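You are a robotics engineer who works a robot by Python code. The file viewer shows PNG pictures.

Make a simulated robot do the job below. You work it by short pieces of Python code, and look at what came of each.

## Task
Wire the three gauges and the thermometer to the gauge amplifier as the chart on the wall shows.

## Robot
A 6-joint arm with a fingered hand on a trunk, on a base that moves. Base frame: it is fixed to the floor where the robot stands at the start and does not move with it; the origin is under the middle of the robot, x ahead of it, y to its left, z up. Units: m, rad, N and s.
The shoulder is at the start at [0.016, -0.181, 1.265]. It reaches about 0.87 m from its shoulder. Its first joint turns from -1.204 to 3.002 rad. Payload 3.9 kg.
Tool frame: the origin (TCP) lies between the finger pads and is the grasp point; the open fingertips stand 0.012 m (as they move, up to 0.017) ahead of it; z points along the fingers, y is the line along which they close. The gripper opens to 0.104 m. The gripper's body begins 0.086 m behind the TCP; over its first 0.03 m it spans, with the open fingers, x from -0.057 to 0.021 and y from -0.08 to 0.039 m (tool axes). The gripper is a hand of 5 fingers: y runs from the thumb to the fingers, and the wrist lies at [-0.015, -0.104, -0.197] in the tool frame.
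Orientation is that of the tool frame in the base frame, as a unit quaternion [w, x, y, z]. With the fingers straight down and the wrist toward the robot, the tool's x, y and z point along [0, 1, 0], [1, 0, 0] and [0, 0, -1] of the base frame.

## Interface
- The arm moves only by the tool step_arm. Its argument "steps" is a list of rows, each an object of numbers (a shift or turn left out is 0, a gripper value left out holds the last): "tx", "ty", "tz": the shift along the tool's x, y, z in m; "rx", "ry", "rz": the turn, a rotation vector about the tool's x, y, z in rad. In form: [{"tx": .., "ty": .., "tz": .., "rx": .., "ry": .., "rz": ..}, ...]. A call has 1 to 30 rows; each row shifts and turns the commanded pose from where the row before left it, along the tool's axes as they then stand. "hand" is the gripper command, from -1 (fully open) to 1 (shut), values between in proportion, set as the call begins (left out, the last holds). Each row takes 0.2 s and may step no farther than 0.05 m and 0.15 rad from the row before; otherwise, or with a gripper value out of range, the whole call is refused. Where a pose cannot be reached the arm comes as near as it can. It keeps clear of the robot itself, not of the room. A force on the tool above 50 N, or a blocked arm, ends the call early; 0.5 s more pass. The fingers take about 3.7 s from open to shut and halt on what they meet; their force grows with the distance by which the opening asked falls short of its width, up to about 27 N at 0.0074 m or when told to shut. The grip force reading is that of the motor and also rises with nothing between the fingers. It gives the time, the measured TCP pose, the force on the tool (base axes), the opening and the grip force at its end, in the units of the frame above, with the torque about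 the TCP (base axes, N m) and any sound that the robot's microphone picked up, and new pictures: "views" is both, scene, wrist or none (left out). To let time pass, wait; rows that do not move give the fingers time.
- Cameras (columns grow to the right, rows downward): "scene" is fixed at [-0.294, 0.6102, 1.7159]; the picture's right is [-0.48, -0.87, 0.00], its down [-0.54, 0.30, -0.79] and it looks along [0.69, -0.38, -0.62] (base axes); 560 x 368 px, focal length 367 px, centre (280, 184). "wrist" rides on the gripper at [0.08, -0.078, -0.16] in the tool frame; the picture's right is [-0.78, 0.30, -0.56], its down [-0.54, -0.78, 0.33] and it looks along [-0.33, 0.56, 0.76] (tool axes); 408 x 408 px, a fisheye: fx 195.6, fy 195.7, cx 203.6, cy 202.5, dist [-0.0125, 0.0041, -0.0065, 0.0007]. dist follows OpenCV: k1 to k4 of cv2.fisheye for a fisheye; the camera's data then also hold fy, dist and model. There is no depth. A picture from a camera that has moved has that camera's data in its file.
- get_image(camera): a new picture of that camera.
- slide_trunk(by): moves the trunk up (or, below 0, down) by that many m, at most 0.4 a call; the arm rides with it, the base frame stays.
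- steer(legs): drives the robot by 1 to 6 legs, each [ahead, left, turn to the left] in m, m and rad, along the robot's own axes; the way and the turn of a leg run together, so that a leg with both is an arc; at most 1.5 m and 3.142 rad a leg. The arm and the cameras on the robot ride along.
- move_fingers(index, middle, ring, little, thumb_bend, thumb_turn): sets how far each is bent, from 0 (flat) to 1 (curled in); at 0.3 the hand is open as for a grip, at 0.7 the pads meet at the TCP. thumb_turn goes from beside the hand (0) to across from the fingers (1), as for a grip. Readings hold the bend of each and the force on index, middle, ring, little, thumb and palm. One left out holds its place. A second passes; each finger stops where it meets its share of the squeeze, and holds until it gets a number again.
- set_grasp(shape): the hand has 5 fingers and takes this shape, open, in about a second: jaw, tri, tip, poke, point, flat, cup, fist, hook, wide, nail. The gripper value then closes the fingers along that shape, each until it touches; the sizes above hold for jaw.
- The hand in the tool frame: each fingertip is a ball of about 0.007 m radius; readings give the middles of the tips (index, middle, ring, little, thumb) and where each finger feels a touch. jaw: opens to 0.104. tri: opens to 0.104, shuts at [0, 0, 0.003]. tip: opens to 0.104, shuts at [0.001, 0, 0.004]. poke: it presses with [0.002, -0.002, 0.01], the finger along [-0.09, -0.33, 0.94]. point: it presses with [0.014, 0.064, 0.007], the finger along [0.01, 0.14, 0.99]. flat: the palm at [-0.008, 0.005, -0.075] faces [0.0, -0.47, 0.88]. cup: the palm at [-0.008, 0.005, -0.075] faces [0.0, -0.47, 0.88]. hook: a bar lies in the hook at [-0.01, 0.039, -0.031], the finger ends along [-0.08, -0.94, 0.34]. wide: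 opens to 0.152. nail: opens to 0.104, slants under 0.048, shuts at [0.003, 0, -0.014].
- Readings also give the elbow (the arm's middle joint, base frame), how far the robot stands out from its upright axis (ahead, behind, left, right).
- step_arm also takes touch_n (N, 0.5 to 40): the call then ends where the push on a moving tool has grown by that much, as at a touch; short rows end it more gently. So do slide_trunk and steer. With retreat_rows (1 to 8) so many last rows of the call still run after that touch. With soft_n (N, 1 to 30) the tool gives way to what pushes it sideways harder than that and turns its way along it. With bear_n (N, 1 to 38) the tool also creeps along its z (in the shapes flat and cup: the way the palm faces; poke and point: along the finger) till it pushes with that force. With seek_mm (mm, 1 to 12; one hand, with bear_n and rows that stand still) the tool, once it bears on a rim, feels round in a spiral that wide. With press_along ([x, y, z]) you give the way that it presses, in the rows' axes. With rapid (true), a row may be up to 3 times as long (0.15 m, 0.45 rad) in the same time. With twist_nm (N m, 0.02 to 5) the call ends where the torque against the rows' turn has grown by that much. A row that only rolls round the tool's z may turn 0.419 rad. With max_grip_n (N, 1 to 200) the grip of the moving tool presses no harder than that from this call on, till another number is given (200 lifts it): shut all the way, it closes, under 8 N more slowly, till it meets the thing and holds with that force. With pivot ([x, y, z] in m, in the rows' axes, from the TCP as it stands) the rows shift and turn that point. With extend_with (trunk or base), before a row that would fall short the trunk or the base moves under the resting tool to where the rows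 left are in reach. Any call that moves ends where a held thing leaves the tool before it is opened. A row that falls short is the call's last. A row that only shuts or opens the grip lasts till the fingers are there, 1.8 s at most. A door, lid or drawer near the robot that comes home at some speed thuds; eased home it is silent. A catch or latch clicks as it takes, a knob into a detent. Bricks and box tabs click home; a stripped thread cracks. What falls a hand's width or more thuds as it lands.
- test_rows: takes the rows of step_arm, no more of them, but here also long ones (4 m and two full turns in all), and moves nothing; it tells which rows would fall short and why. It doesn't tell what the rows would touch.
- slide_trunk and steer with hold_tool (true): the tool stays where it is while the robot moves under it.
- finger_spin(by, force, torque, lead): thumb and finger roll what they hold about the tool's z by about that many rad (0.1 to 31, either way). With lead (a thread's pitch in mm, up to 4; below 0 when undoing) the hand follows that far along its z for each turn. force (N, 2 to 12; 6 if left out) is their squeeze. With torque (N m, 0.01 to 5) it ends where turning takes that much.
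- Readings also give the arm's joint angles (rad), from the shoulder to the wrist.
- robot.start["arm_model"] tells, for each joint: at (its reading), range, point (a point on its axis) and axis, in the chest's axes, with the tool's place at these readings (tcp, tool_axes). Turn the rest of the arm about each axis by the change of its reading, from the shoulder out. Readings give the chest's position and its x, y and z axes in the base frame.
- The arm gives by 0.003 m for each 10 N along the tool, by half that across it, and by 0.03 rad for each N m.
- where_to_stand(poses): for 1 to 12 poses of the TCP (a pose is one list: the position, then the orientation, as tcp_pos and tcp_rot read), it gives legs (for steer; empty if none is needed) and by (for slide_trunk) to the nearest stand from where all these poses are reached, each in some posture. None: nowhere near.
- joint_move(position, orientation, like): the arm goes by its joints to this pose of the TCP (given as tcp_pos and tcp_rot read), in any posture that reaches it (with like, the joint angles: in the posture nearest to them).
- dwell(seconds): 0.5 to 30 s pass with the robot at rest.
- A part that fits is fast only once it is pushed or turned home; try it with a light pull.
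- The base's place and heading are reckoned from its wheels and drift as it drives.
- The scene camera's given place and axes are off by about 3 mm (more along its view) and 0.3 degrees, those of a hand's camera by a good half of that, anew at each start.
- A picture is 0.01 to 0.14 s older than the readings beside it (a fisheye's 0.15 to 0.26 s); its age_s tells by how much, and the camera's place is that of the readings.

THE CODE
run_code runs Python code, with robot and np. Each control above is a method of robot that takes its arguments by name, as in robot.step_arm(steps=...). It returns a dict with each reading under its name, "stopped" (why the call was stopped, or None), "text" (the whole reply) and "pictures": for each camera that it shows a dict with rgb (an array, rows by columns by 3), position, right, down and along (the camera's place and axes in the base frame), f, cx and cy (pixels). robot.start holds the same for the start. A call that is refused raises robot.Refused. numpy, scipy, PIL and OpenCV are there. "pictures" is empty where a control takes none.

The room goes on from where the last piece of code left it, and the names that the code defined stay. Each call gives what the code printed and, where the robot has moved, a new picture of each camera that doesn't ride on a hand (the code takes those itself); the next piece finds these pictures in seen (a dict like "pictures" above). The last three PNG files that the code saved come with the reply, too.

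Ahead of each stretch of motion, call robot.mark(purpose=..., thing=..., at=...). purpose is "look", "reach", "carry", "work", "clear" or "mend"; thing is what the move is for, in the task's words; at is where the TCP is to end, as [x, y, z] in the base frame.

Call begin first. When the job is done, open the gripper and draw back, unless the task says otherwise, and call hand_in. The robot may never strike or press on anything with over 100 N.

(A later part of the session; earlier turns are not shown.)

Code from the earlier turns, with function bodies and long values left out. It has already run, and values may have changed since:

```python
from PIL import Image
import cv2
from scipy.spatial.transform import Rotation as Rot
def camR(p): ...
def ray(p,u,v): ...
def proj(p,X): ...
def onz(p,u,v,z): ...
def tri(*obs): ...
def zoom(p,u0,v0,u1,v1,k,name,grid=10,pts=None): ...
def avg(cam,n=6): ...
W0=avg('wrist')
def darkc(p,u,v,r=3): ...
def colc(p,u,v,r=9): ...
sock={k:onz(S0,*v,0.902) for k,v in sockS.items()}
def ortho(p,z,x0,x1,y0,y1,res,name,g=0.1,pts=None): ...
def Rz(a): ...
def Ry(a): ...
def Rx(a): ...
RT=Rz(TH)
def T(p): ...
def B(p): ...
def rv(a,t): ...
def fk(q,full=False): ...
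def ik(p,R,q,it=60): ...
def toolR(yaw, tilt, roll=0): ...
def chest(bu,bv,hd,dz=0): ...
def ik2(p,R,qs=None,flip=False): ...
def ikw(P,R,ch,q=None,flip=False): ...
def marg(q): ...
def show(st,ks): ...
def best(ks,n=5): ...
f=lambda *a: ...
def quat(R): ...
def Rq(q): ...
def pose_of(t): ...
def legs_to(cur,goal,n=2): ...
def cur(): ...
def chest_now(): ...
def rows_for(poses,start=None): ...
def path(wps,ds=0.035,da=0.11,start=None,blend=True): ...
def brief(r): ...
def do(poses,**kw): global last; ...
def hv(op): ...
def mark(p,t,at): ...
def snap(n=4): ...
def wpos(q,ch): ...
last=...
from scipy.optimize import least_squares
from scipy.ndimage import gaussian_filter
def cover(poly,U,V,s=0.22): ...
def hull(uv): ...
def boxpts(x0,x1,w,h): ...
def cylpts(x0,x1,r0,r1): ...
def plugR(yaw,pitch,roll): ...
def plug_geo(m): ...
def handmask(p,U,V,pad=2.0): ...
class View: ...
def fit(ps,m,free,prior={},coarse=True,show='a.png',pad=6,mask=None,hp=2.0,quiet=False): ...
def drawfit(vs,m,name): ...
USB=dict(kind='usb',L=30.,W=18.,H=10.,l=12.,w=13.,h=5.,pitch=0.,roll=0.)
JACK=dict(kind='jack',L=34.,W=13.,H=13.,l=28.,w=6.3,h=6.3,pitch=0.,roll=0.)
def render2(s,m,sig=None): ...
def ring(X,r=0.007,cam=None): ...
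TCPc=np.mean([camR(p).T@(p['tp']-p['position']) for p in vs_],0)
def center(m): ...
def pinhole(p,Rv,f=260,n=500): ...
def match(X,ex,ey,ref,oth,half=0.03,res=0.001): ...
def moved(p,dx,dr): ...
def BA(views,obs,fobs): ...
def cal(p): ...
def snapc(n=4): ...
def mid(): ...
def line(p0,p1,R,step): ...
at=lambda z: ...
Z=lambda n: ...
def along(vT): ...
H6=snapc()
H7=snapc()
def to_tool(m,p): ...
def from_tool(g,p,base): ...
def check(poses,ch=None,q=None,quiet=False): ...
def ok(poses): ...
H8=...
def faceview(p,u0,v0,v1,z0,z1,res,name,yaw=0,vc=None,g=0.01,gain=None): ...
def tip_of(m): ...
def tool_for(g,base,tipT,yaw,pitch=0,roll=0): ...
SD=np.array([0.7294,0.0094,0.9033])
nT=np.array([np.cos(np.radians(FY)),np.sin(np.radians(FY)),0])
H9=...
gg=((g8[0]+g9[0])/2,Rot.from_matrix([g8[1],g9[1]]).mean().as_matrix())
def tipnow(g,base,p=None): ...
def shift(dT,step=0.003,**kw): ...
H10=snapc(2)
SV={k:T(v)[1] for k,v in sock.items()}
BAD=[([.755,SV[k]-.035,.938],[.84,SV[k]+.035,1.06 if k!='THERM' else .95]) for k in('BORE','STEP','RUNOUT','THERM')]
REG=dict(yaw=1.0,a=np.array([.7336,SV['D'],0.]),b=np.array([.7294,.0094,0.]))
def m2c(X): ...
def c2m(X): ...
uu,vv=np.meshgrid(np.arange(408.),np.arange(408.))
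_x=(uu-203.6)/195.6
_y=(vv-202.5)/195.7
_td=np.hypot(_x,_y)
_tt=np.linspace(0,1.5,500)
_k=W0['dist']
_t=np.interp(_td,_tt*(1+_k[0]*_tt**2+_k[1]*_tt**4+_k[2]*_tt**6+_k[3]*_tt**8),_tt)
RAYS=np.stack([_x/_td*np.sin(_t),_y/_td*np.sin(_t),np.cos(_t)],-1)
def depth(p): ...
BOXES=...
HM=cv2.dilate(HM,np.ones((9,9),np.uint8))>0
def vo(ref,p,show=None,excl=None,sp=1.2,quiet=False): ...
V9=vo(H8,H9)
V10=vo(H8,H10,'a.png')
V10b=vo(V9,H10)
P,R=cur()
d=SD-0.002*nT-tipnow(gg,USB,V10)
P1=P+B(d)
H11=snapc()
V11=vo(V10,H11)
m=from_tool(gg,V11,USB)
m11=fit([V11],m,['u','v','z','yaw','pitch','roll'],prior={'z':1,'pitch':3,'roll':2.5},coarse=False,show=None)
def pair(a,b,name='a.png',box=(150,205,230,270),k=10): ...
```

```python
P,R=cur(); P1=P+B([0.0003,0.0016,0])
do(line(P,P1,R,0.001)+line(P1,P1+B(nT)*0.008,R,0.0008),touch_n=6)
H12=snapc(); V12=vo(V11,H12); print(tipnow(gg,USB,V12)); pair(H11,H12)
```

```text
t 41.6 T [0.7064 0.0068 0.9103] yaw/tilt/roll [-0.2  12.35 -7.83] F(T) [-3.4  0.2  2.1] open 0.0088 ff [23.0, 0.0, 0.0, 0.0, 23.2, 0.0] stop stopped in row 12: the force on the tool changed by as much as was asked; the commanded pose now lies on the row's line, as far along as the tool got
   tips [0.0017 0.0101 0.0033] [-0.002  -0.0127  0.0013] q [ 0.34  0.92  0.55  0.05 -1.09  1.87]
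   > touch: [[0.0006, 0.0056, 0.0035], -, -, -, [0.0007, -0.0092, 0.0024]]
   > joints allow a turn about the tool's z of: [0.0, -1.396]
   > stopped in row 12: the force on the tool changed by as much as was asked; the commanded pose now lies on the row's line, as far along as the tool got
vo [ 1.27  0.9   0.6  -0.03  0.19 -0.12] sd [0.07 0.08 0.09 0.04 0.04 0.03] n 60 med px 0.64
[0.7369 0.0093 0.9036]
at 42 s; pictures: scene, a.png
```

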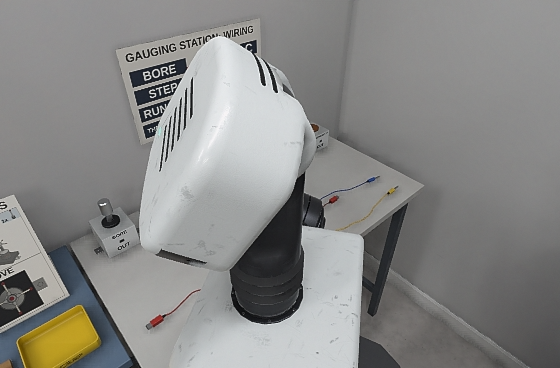

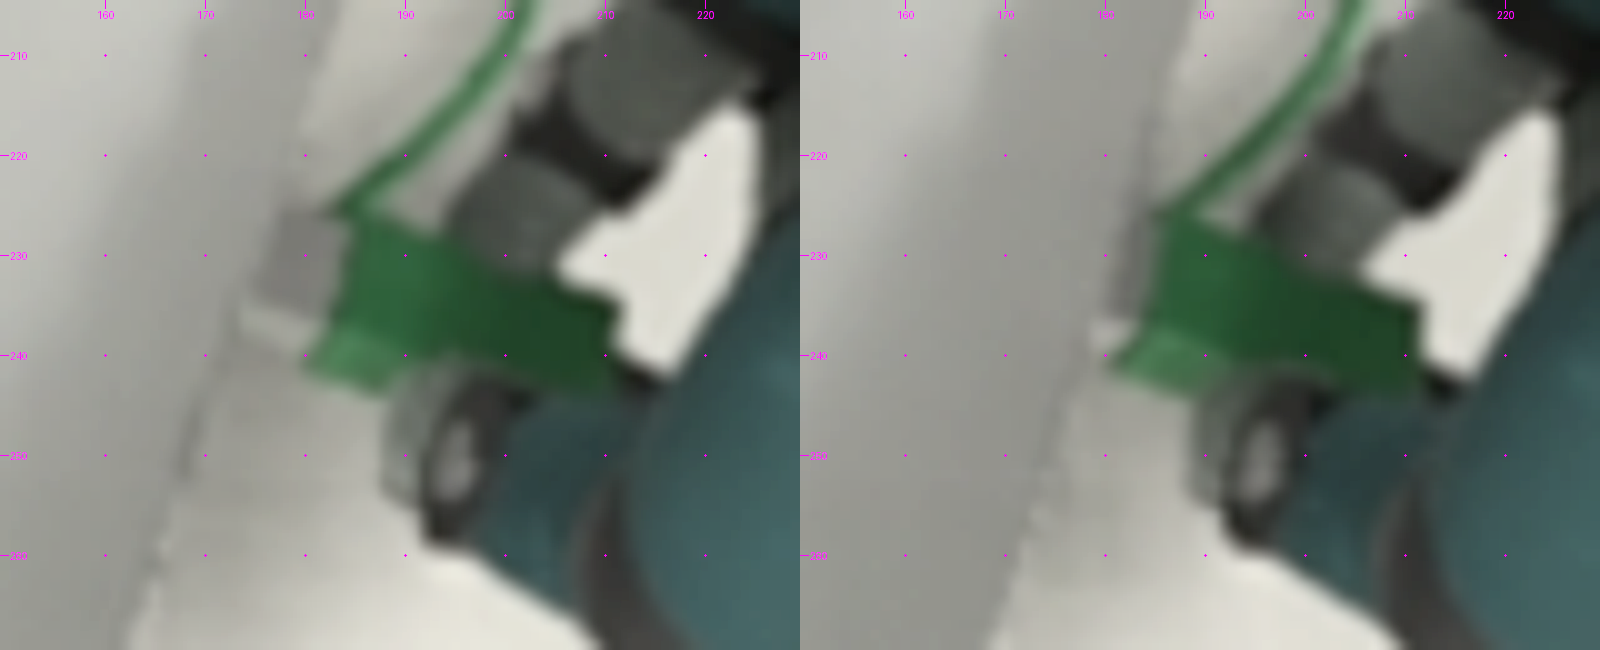

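```python
P,R=cur(); P1=P+B([0.001,0.0007,0.0006])
do(line(P,P1,R,0.002)+line(P1,P1+B(nT)*0.012,R,0.001),touch_n=12)
H13=snapc(); V13=vo(V12,H13); print(tipnow(gg,USB,V13)); pair(H12,H13); zoom(H13,0,0,408,408,2,'w.png',grid=0)
```

```text
t 44.3 T [0.7091 0.0055 0.9099] yaw/tilt/roll [-0.64 11.6  -7.47] F(T) [-10.1   3.8   2.8] open 0.0086 ff [21.0, 0.0, 0.0, 0.0, 25.9, 0.0] stop stopped in row 11: the force on the tool changed by as much as was asked; the commanded pose now lies on the row's line, as far along as the tool got
   tips [0.0017 0.0101 0.0033] [-0.002  -0.0127  0.0013] q [ 0.58  0.89  0.25 -0.1  -0.96  1.82]
   > touch: [[-0.0001, 0.006, 0.0031], -, -, -, [0.0002, -0.0096, 0.0034]]
   > joints allow a turn about the tool's z of: [0.0, -1.222]
   > stopped in row 11: the force on the tool changed by as much as was asked; the commanded pose now lies on the row's line, as far along as the tool got
vo [-0.29  0.75  0.04 -0.16 -0.08  0.07] sd [0.14 0.18 0.21 0.05 0.07 0.05] n 33 med px 1.33
[0.7382 0.0078 0.9027]
at 44 s; pictures: scene, a.png, w.png
```

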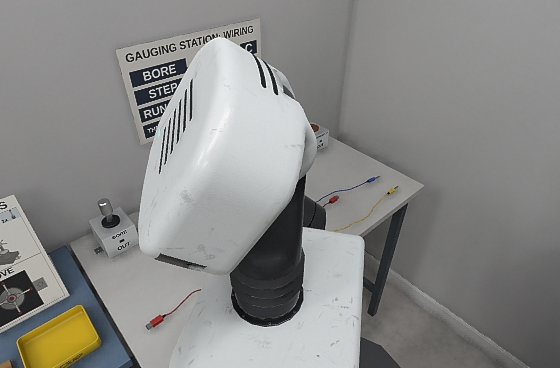

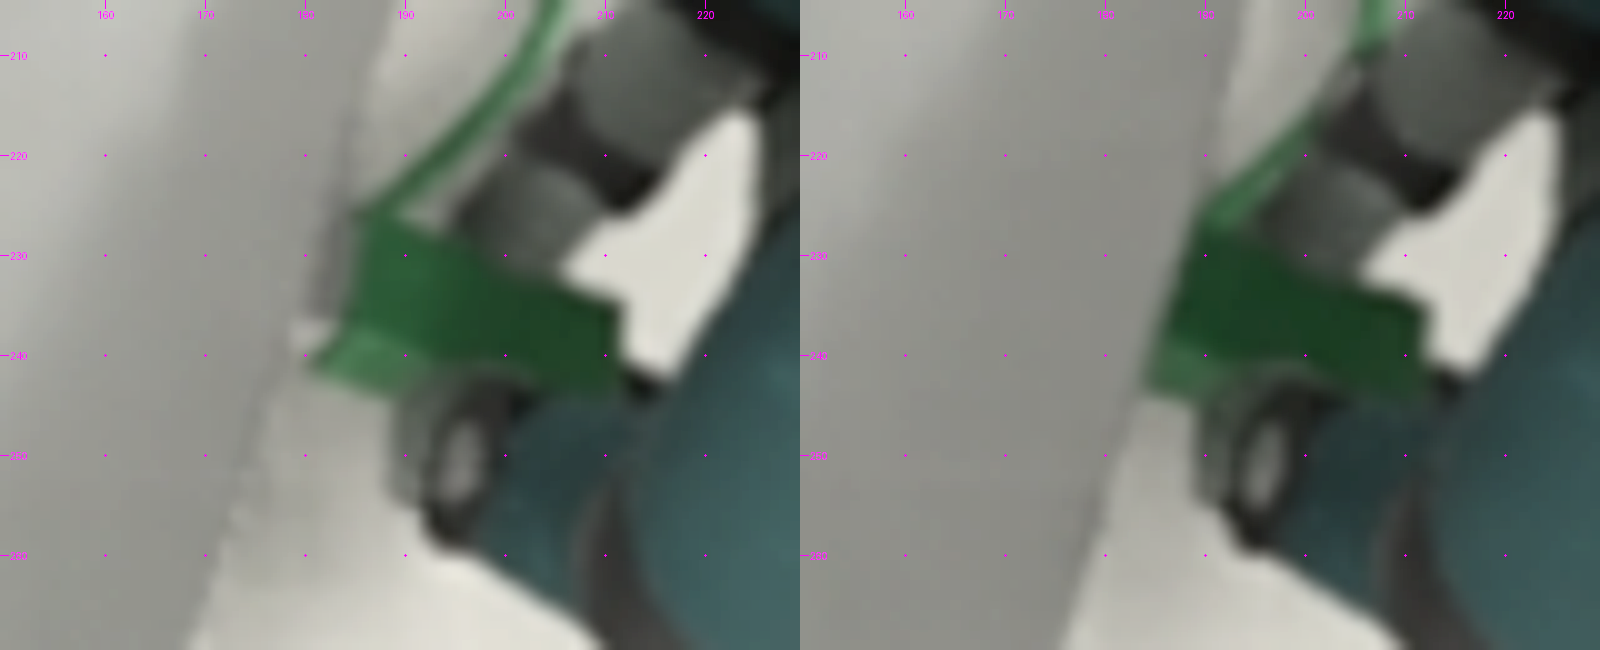

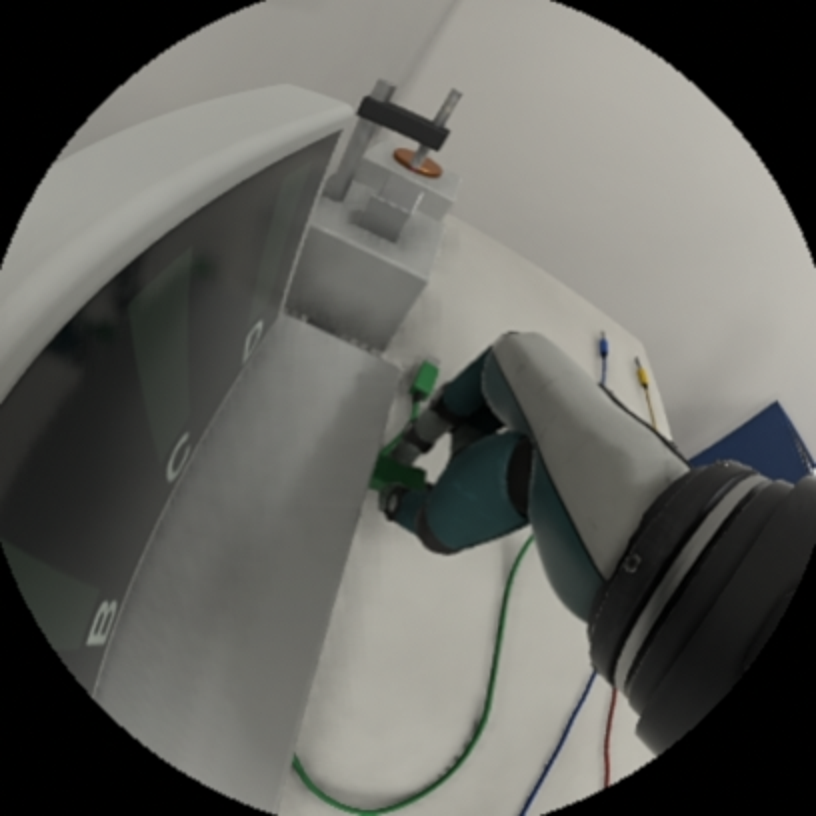

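```python
print(last['robot x, y, heading'],last['chest position'],last['wrist_torque'],T(V9['position']),T(V13['position']))
P,R=cur(); P1=P+B([0.001,0.003,0.001])
do(rows_for(line(P,P1,R,0.0012)+line(P1,P1+B([0.006,0.0015,0.0005]),R,0.001))+Z(2),touch_n=10)
H14=snapc(); V14=vo(V13,H14); print(tipnow(gg,USB,V14)); pair(H13,H14);print(last['robot x, y, heading'],last['chest position'],last['wrist_torque'])
```

```text
[-0.101, 0.5343, 0.867] [-0.1197, 0.5036, 1.336] [0.06, 0.03, 0.07] [0.7363 0.1141 1.0717] [0.7579 0.107  1.0712]
t 47.0 T [0.713  0.0114 0.9117] yaw/tilt/roll [-0.53 11.23 -7.67] F(T) [-11.    2.2   1.8] open 0.008 ff [21.8, 0.0, 0.0, 0.0, 22.0, 0.0] stop None
   tips [0.0017 0.0101 0.0033] [ 0.0016 -0.0132  0.002 ] q [ 0.65  0.88  0.18 -0.17 -0.94  1.81]
   > mean force: [-9.38, -1.8, 2.07]
   > touch: [[0.0008, 0.0067, 0.0037], -, -, -, [0.0022, -0.0074, 0.0027]]
   > joints allow a turn about the tool's z of: [0.0, 0.0]
   > heard: snap
vo [-0.48  0.33 -0.6  -0.12 -0.01  0.12] sd [0.08 0.14 0.16 0.05 0.05 0.04] n 41 med px 0.60
[0.7416 0.0135 0.9023]
[-0.1011, 0.5343, 0.867] [-0.119, 0.5044, 1.3326] [0.0, 0.0, 0.04]
at 47 s; pictures: scene, a.png
```

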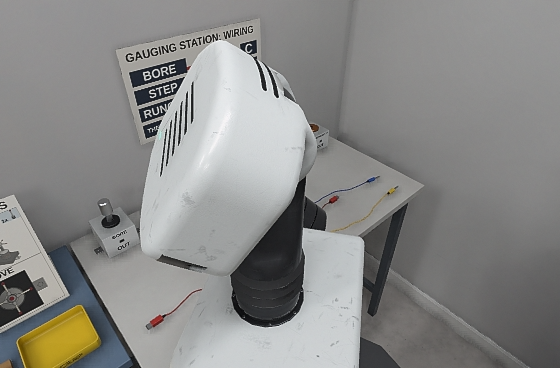

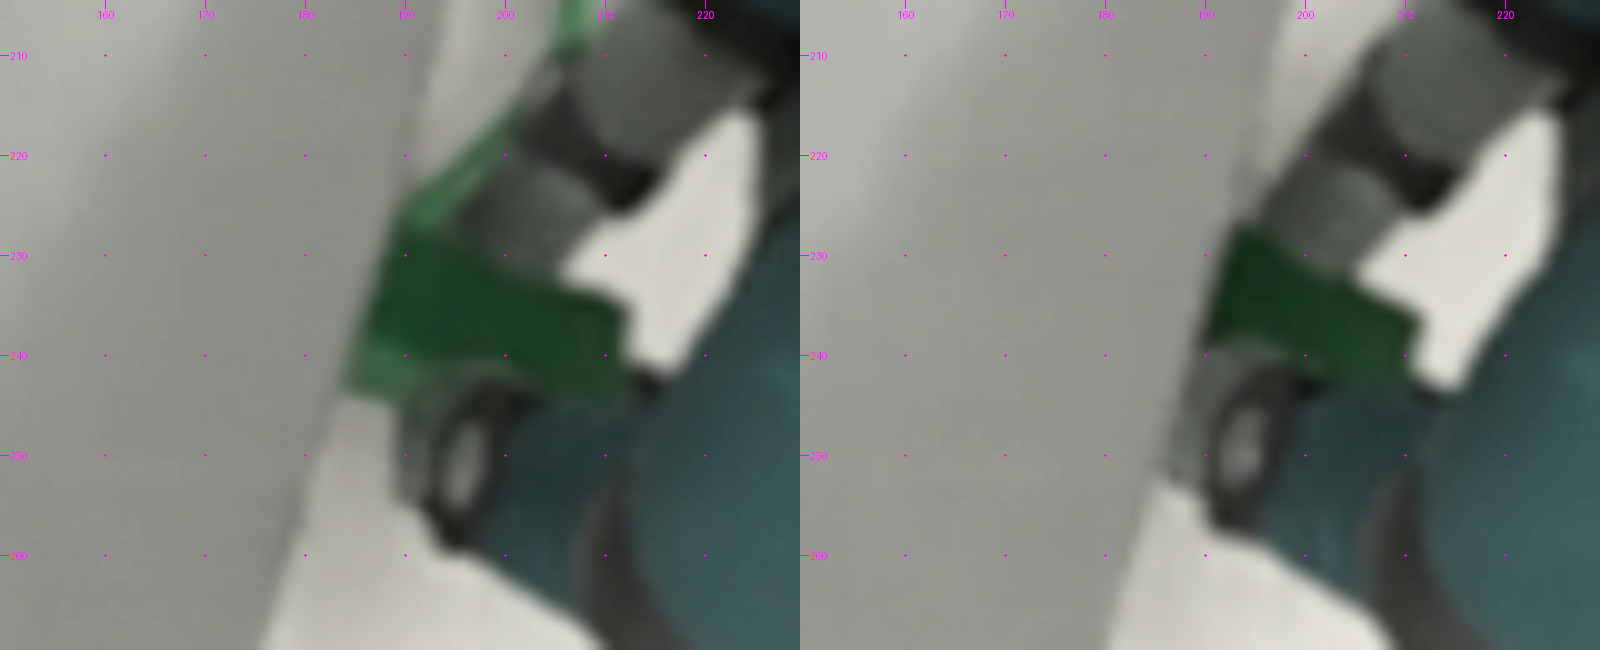

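```python
P,R=cur()
do(rows_for(line(P,P-B(nT)*0.006,R,0.002)+line(P-B(nT)*0.006,P-B(nT)*0.012,R,0.001))+Z(3),touch_n=12.5)
H15=snapc(); V15=vo(V14,H15); print(tipnow(gg,USB,V15)); pair(H14,H15)
```

```text
t 49.8 T [0.7087 0.0143 0.9107] yaw/tilt/roll [ 0.07 11.67 -7.55] F(T) [ 8.9 -3.7 -1.3] open 0.0077 ff [23.1, 0.0, 0.0, 0.1, 20.4, 0.0] stop None
   tips [0.0017 0.0101 0.0033] [ 0.0052 -0.0133  0.0016] q [ 0.29  0.93  0.63  0.08 -1.14  1.88]
   > mean force: [8.63, -2.07, -1.31]
   > touch: [[0.0014, 0.0073, 0.0039], -, -, -, [0.0043, -0.0082, 0.0031]]
   > joints allow a turn about the tool's z of: [0.0, -1.396]
vo [-1.58  1.16 -0.95 -0.14 -0.13  0.04] sd [0.08 0.1  0.12 0.04 0.05 0.04] n 67 med px 0.80
[0.7363 0.0168 0.9027]
at 50 s; pictures: scene, a.png
```

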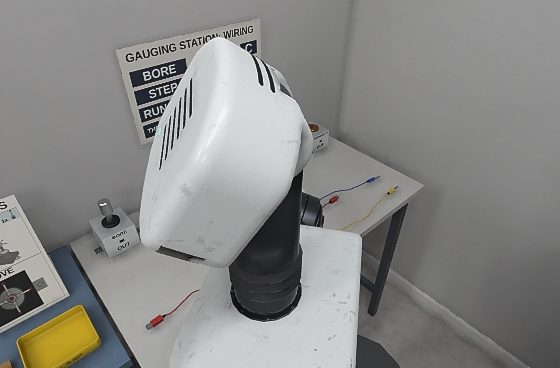

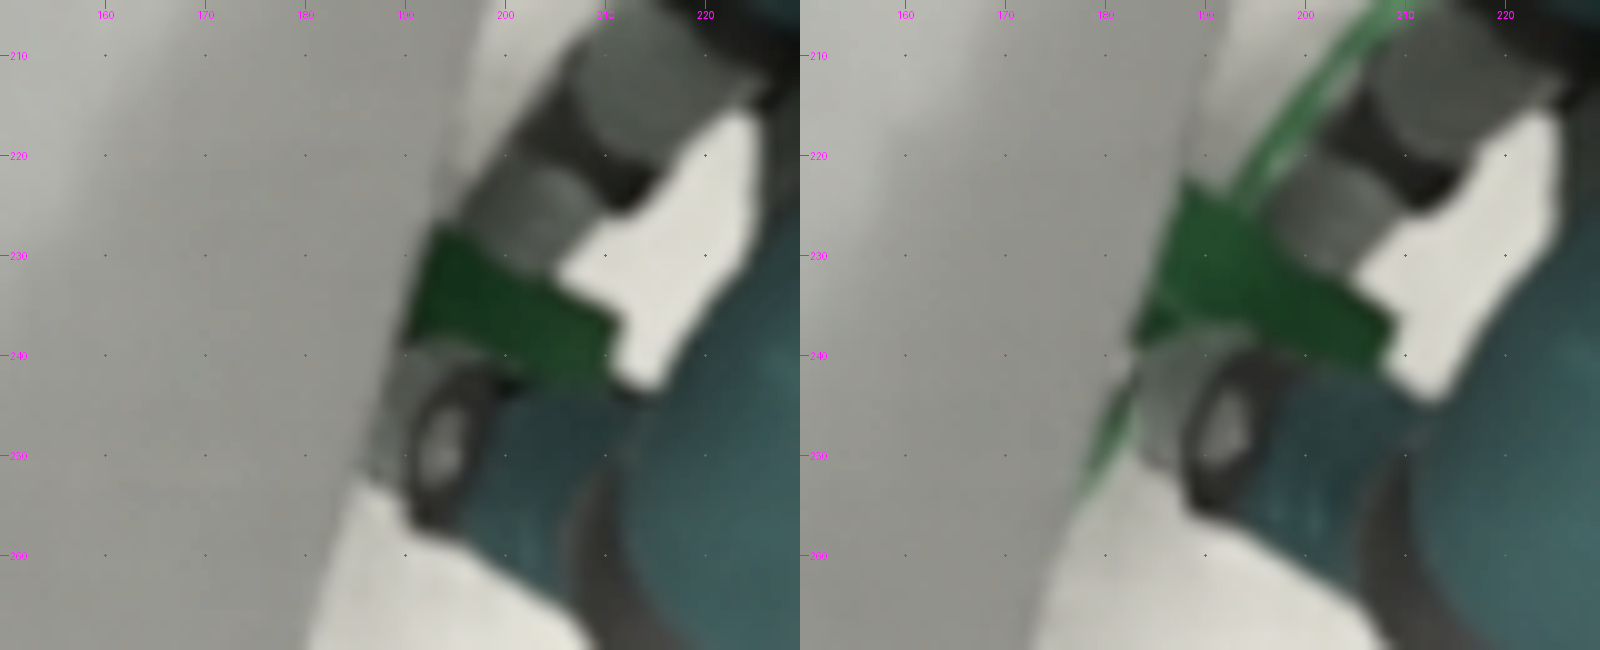

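```python
P,R=cur()
do(rows_for(line(P,P+B([0.006,-0.001,0]),R,0.003))+Z(1))
mark('clear','green lead',P+B([-.03,0,.03]))
do(Z(4),hand=hv(0.030))
H16=snapc(); V16=vo(V14,H16); print(tipnow(gg,USB,V16)); pair(H15,H16)
```

```text
t 50.7 T [0.7109 0.0118 0.9117] yaw/tilt/roll [-0.18 11.57 -7.51] F(T) [-1.5 -0.8  0.1] open 0.0079 ff [23.5, 0.1, 0.0, 0.1, 22.6, 0.1] stop None
   tips [0.0017 0.0101 0.0033] [ 0.0027 -0.0124  0.0023] q [ 0.39  0.91  0.51  0.02 -1.09  1.84]
   > touch: [[0.0012, 0.0072, 0.004], -, -, -, [0.0022, -0.0076, 0.0031]]
   > joints allow a turn about the tool's z of: [0.0, -1.222]
t 53.1 T [0.7107 0.0128 0.9106] yaw/tilt/roll [-0.04 11.68 -7.54] F(T) [-0.1  1.5 -0.5] open 0.0319 ff [0.0, 0.0, 0.0, 0.1, 0.1, 0.0] stop None
   tips [0.0002 0.0226 0.0046] [-0.0006 -0.0231  0.0032] q [ 0.38  0.91  0.53  0.03 -1.1   1.85]
   > mean force: [-0.39, -0.41, 0.0]
   > joints allow a turn about the tool's z of: [0.0, -1.396]
vo [-0.95  2.27 -0.31 -0.27 -0.08  0.06] sd [0.07 0.08 0.11 0.04 0.04 0.03] n 62 med px 0.67
[0.7389 0.0163 0.903 ]
at 53 s; pictures: scene, a.png
```

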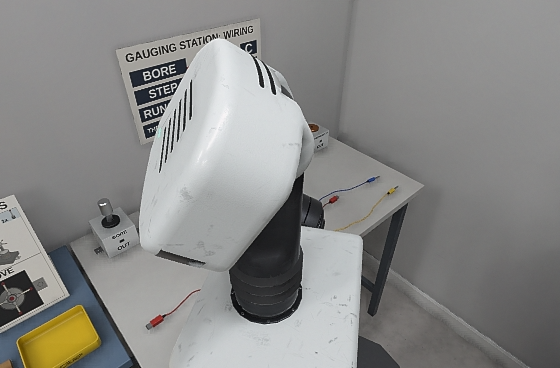

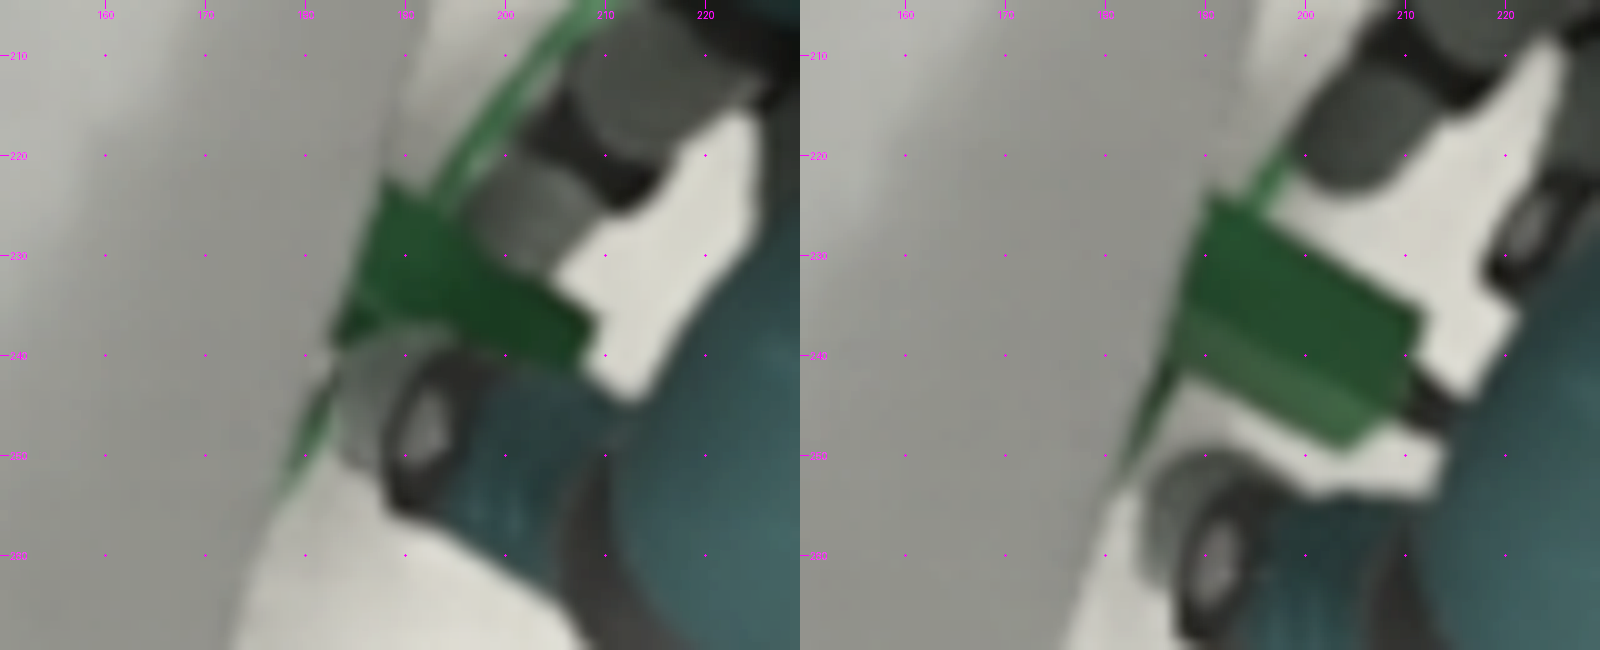

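```python
P,R=cur()
w0=[(P+B([-0.018,0.0,0.02]),R),(B([.672,.06,.925]),toolR(3,15))]
ok(path(w0,ds=0.015))
for name,wp in (('bL',[([.655,.27,.925],30),([.57,.355,.915],80),([.564,.354,.872],80)]),('rL',[([.655,.27,.925],25),([.56,.46,.925],65),([.44,.555,.915],95),([.438,.556,.872],95)])):
    print(name); ok(path(w0+[(B(a),toolR(y,15)) for a,y in wp],ds=0.045,da=0.14))
```

```text
err 0.0001 min [-0.43  0.91  0.51  0.03 -1.25  1.84] max [ 0.38  1.25  1.27  0.62 -1.09  2.29] end [-0.43  1.25  1.27  0.62 -1.15  2.29] step 0.16
every row is in reach
bL
err 0.0236 min [-0.86  0.96  0.71 -0.03 -1.33  1.77] max [ 0.22  1.35  1.95  0.63 -0.64  2.41] end [-0.71  1.05  1.88  0.06 -0.69  1.77] step 0.36
would fall short: row 11, 12, 13 (row 11: the arm can't take that pose from this posture; short by 0.014 m and 0.105 rad; another posture of the arm reaches the last pose; with extend_with the robot looks for a place from which the rows are in reach)
rL
err 0.0001 min [-0.52 -0.01  0.7  -0.17 -1.45  0.66] max [ 0.22  1.29  2.26  0.62 -1.11  2.39] end [-0.36 -0.01  2.14 -0.17 -1.11  0.67] step 0.35
would fall short: row 17, 18, 19 (row 17: the arm would meet the robot's body; short by 0.01 m and 0.035 rad; the last pose is in reach with the trunk moved by -0.1 m; with extend_with the robot looks for a place from which the rows are in reach)
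at 53 s; pictures: scene
```

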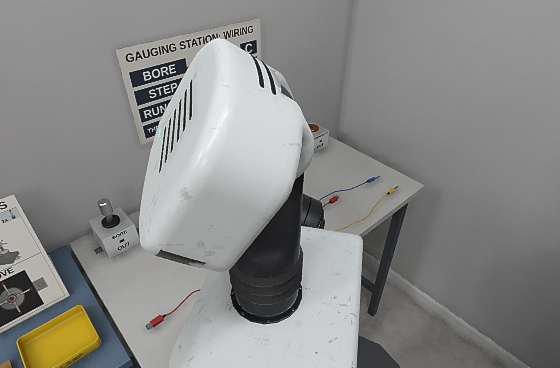

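```python
for name,wp in (('bL8',[([.655,.28,.92],25,13),([.60,.35,.905],60,8),([.566,.355,.90],80,8),([.564,.354,.872],80,8)]),('bL12',[([.655,.28,.92],25,13),([.60,.36,.905],60,12),([.566,.358,.897],80,12),([.564,.354,.872],80,12)]),
  ('rL22',[([.655,.27,.925],25,15),([.56,.46,.925],65,20),([.44,.555,.905],95,22),([.438,.556,.872],95,22)]),('rL26',[([.655,.27,.925],25,15),([.56,.46,.925],65,20),([.44,.555,.905],95,26),([.438,.556,.872],95,26)])):
    print(name); ok(path(w0+[(B(a),toolR(y,t)) for a,y,t in wp],ds=0.045,da=0.14))
```

```text
bL8
err 0.0001 min [-0.67  0.85  0.7   0.12 -1.5   1.53] max [ 0.22  1.26  1.98  0.62 -0.89  2.35] end [-0.6   0.95  1.92  0.12 -0.9   1.53] step 0.35
every row is in reach
bL12
err 0.0001 min [-0.74  0.86  0.7   0.08 -1.5   1.66] max [ 0.23  1.26  1.96  0.62 -0.77  2.35] end [-0.66  1.01  1.9   0.1  -0.78  1.66] step 0.35
every row is in reach
rL22
err 0.0001 min [-0.52  0.09  0.71 -0.08 -1.44  0.77] max [ 0.21  1.29  2.23  0.62 -1.01  2.39] end [-0.41  0.09  2.15 -0.03 -1.01  0.77] step 0.37
every row is in reach
rL26
err 0.0001 min [-0.52  0.15  0.7  -0.07 -1.45  0.82] max [ 0.22  1.29  2.24  0.62 -0.94  2.39] end [-0.44  0.15  2.15  0.03 -0.94  0.82] step 0.35
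every row is in reach
at 53 s; pictures: scene
```

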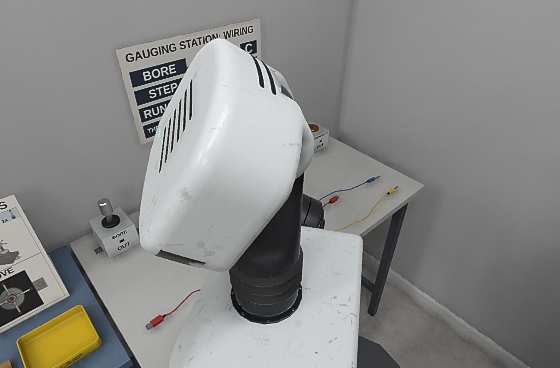

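```python
P,R=cur()
w0=[(P+B([-0.012,0.0,0.021]),R),(B([.672,.06,.927]),toolR(3,15))]
ps_=path(w0,ds=0.018)
if ok(ps_):
    do(ps_); H17=snapc(2)
    mark('reach','blue lead',B([.564,.354,.872]))
    ps_=path([(B(a),toolR(y,t)) for a,y,t in [([.655,.28,.92],25,13),([.60,.352,.907],60,10),([.563,.353,.902],80,10)]],ds=0.04,da=0.12)
    if ok(ps_):
        do(ps_,hand=hv(0.027)); H18=snapc()
        mb=fit([H18],dict(JACK,u=567,v=368.5,z=866.5,yaw=80),['u','v','yaw','L','W','H','l','w'],prior={'H':2,'L':2,'l':2,'w':1},show='b.png')
        zoom(H18,130,170,270,310,8,'c.png')
    zoom(H17,110,140,250,280,8,'a.png')
```

```text
err 0.0001 min [-0.45  0.92  0.52  0.03 -1.25  1.84] max [ 0.38  1.26  1.28  0.64 -1.09  2.3 ] end [-0.45  1.26  1.28  0.64 -1.14  2.3 ] step 0.18
every row is in reach
t 55.2 T [0.6707 0.0612 0.9266] yaw/tilt/roll [ 2.79 14.96  0.08] F(T) [ 1.2 -0.7 -0.7] open 0.0316 ff [0.0, 0.0, 0.1, 0.0, 0.0, 0.1] stop None
   tips [0.0002 0.0226 0.0046] [-0.0006 -0.0231  0.0032] q [-0.54  1.32  1.33  0.68 -1.13  2.38]
   > joints allow a turn about the tool's z of: [0.873, 0.0]
err 0.0025 min [-0.87  0.84  1.32  0.04 -1.48  1.67] max [-0.15  1.34  1.97  0.61 -0.77  2.33] end [-0.87  1.34  1.96  0.04 -0.77  2.06] step 0.18
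would fall short: row 15, 16 (row 15: the arm can't take that pose from this posture; short by 0.005 m and 0.052 rad; no clear posture reaches the last pose from here; it does with the base -0.071 m ahead and 0.071 to the left; it does with the tool turned by [0.017, -0.262, -0.052] rad about the base axes; with extend_with the robot looks for a place from which the rows are in reach)
at 55 s; pictures: scene, a.png
```

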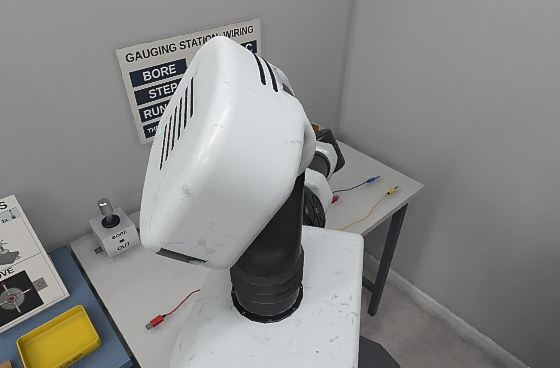

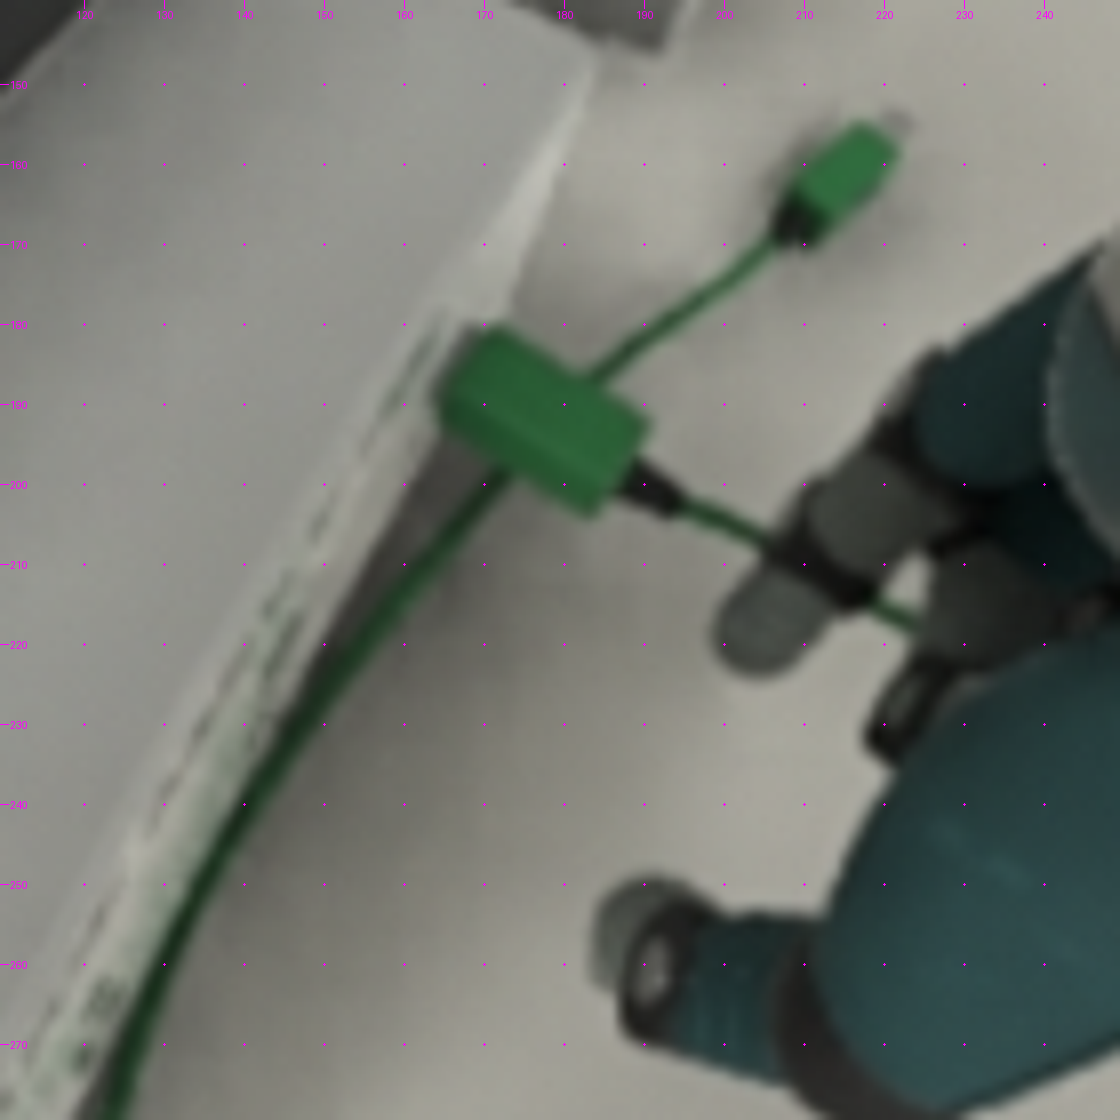

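```python
V17=vo(H8,H17)
Vs={}
for n,p in (('13',H13),('14',H14),('15',H15),('16',H16)):
    Vs[n]=vo(V12,p)
    mm=fit([Vs[n]],dict(USB,u=726,v=12,z=904.5,yaw=-3),['u','v','yaw','pitch','roll'],prior={'pitch':3,'roll':3},show=None,coarse=False,mask=lambda u,v:u>196-(v-225)*0.3)
    print(n,'rear',T(plug_geo(mm)[2][:4].mean(0)))
m17=fit([V17],dict(USB,u=726,v=12,z=904.5,yaw=-3,l=3),['u','v','z','yaw','pitch','roll'],prior={'z':2,'pitch':5,'roll':5},coarse=False)
print(T(onz(V17,144.8,219,.9045)),T(onz(V17,122.5,264,.9045)))
zoom(H17,145,165,200,215,20,'b.png',grid=5,pts=[proj(V17,B([.7292,v,z])) for v in (0.004,0.01,0.016) for z in (.9045,)])
```

```text
vo [ 0.4   1.61  1.44 -0.27 -0.14 -0.14] sd [0.15 0.24 0.15 0.05 0.07 0.04] n 52 med px 0.79
vo [-0.29  0.75  0.04 -0.16 -0.08  0.07] sd [0.14 0.18 0.21 0.05 0.07 0.05] n 33 med px 1.33
{'u': '724.59±0.59', 'v': '5.16±1.79', 'yaw': '-2.83±3.77', 'pitch': '-0.37±2.93', 'roll': '-0.15±2.98'} rms 2.6
13 rear [0.6952 0.0066 0.9047]
vo [ 2.73  0.31  0.54  0.08  0.19 -0.13] sd [0.08 0.12 0.13 0.04 0.05 0.04] n 38 med px 0.62
{'u': '731.21±0.47', 'v': '9.49±1.17', 'yaw': '-6.38±2.69', 'pitch': '0.41±2.89', 'roll': '-0.30±2.98'} rms 6.2
14 rear [0.702  0.0128 0.9043]
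vo [ 2.07  1.57  0.57 -0.05  0.11 -0.12] sd [0.07 0.13 0.13 0.05 0.05 0.04] n 39 med px 0.52
{'u': '726.25±0.94', 'v': '26.90±1.73', 'yaw': '26.80±3.04', 'pitch': '0.10±2.52', 'roll': '-1.60±2.84'} rms 7.5
15 rear [0.7    0.0136 0.9045]
vo [-0.17  0.43 -0.14 -0.12  0.04 -0.09] sd [0.13 0.17 0.22 0.05 0.07 0.05] n 25 med px 0.71
{'u': '727.37±0.30', 'v': '10.43±0.41', 'yaw': '-8.88±1.74', 'pitch': '-2.91±2.46', 'roll': '0.43±2.86'} rms 3.8
16 rear [0.6984 0.015  0.906 ]
{'u': '727.38±0.12', 'v': '12.18±1.17', 'z': '903.72±1.69', 'yaw': '-3.98±2.62', 'pitch': '1.34±3.83', 'roll': '-0.45±4.37'} rms 8.0
[0.7303 0.0646 0.9045] [0.7277 0.1197 0.9045]
at 55 s; pictures: a.png, b.png
```

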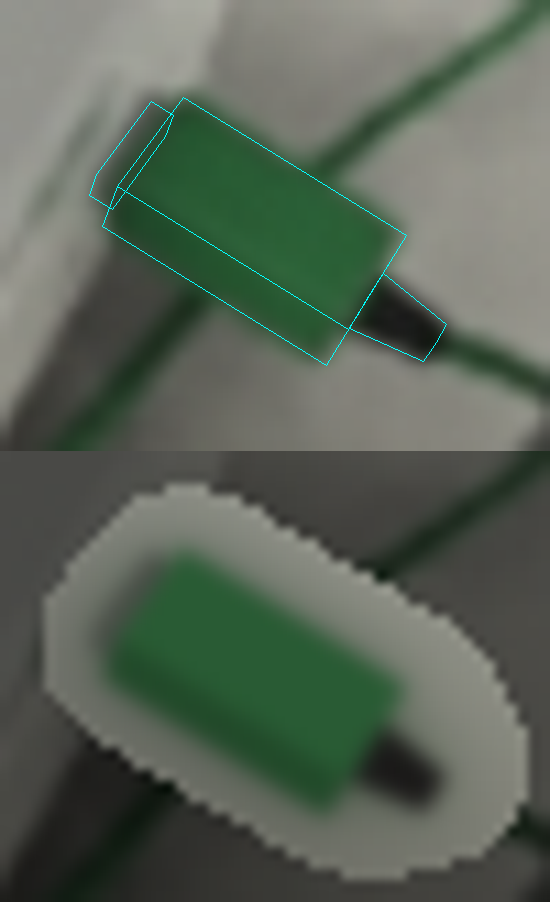

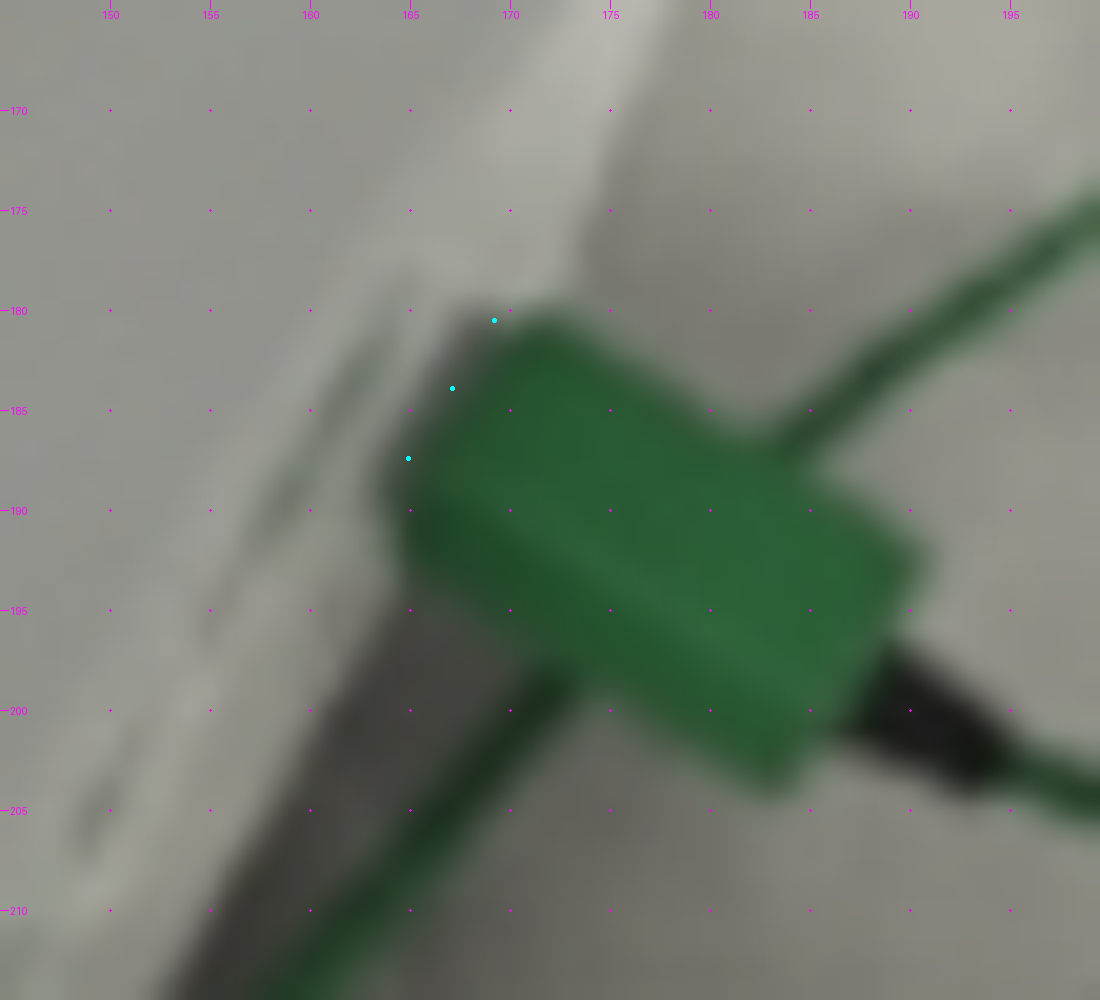

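```python
MIDC=np.array([0.0008,-0.0015,0.003])
Rg=toolR(0,17); G=B([.7120,.0115,.9045])
mark('mend','green lead in socket D',G-Rg@MIDC)
st=(H17['tp']*0.5+V17['tp']*0.5,H17['tR'])
ps_=path([(G+B([-0.010,0.003,0.019])-Rg@MIDC,Rg),(G-Rg@MIDC,Rg)],ds=0.014,start=st)
if ok(ps_):
    do(rows_for(ps_,st)); H18=snapc(); V18=vo(V17,H18); print(T(V18['tp']+V18['tR']@MIDC)); 
    zoom(H18,150,205,230,270,12,'a.png',pts=[proj(H18,H18['tp']+H18['tR']@MIDC+[0,0,dz]) for dz in (0,0.0044)])
```

```text
err 0.0001 min [-0.4   0.97  0.61  0.27 -1.16  1.86] max [ 0.24  1.23  1.25  0.61 -1.    2.27] end [ 0.24  0.97  0.61  0.27 -1.    1.86] step 0.12
every row is in reach
t 57.2 T [0.7094 0.0072 0.9043] yaw/tilt/roll [ 0.24 16.92  0.2 ] F(T) [-0.8  0.5  0.4] open 0.0316 ff [0.0, 0.0, 0.1, 0.0, 0.0, 0.0] stop None
   tips [0.0002 0.0226 0.0046] [-0.0006 -0.0231  0.0032] q [ 0.15  1.    0.7   0.32 -1.02  1.9 ]
   > joints allow a turn about the tool's z of: [0.175, -1.047]
vo [ 1.3   0.11  1.    0.03  0.11 -0.07] sd [0.15 0.23 0.18 0.06 0.07 0.04] n 42 med px 1.32
[0.7126 0.0097 0.9036]
at 57 s; pictures: scene, a.png
```

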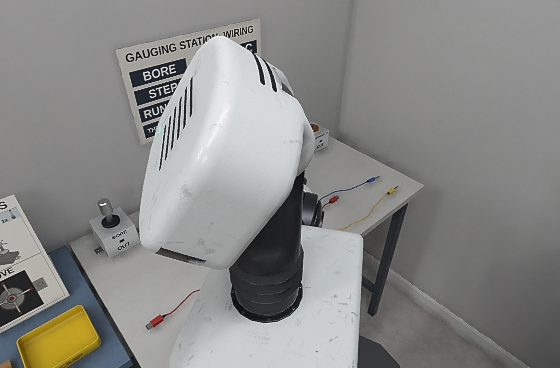

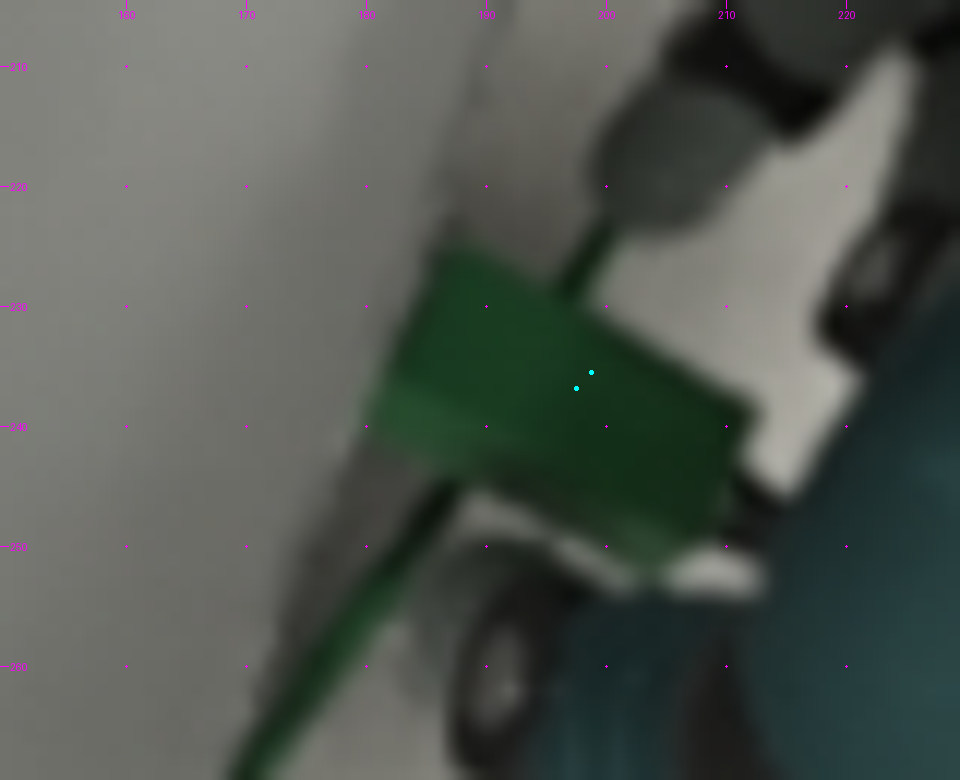

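```python
do(Z(3),hand=1.0,max_grip_n=24); H19=snapc()
P,R=cur(); do(rows_for(line(P,P+B([0.011,0.003,0.001]),R,0.0012))+Z(2),touch_n=17); H20=snapc(); pair(H19,H20)
for p in (H19,H20): q=vo(V18,p);print(T(q['tp']+q['tR']@MIDC))
```

```text
t 60.3 T [0.7092 0.0074 0.9041] yaw/tilt/roll [ 0.14 17.02  0.08] F(T) [-2.  -2.6  0.7] open 0.0051 ff [23.9, 0.1, 0.1, 0.0, 22.1, 0.1] stop None
   tips [0.0009 0.0085 0.0043] [ 0.0002 -0.0159  0.0022] q [ 0.16  0.99  0.7   0.32 -1.03  1.9 ]
   > mean force: [-0.52, -0.36, -0.01]
   > touch: [[0.0015, 0.0042, 0.0052], -, -, -, [-0.001, -0.0111, 0.0034]]
   > joints allow a turn about the tool's z of: [0.0, -1.047]
t 62.9 T [0.7155 0.0071 0.9056] yaw/tilt/roll [-0.22 16.32  0.1 ] F(T) [-14.3  -4.3  -2. ] open 0.0045 ff [25.4, 0.0, 0.0, 0.0, 21.6, 0.0] stop None
   tips [0.0008 0.0088 0.0049] [-0.0018 -0.0139  0.0021] q [ 0.32  0.96  0.55  0.23 -1.    1.82]
   > mean force: [-13.13, -6.54, -0.33]
   > touch: [[0.0008, 0.0043, 0.0048], -, -, -, [-0.002, -0.01, 0.0019]]
   > joints allow a turn about the tool's z of: [0.0, -1.047]
vo [ 1.09  0.17  0.56 -0.07  0.05 -0.07] sd [0.05 0.07 0.08 0.03 0.04 0.03] n 85 med px 0.39
[0.7124 0.0097 0.9029]
vo [ 1.07  0.8  -0.35 -0.06  0.09 -0.17] sd [0.06 0.07 0.1  0.04 0.04 0.03] n 71 med px 0.48
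[0.718  0.0103 0.9033]
at 63 s; pictures: scene, a.png
```

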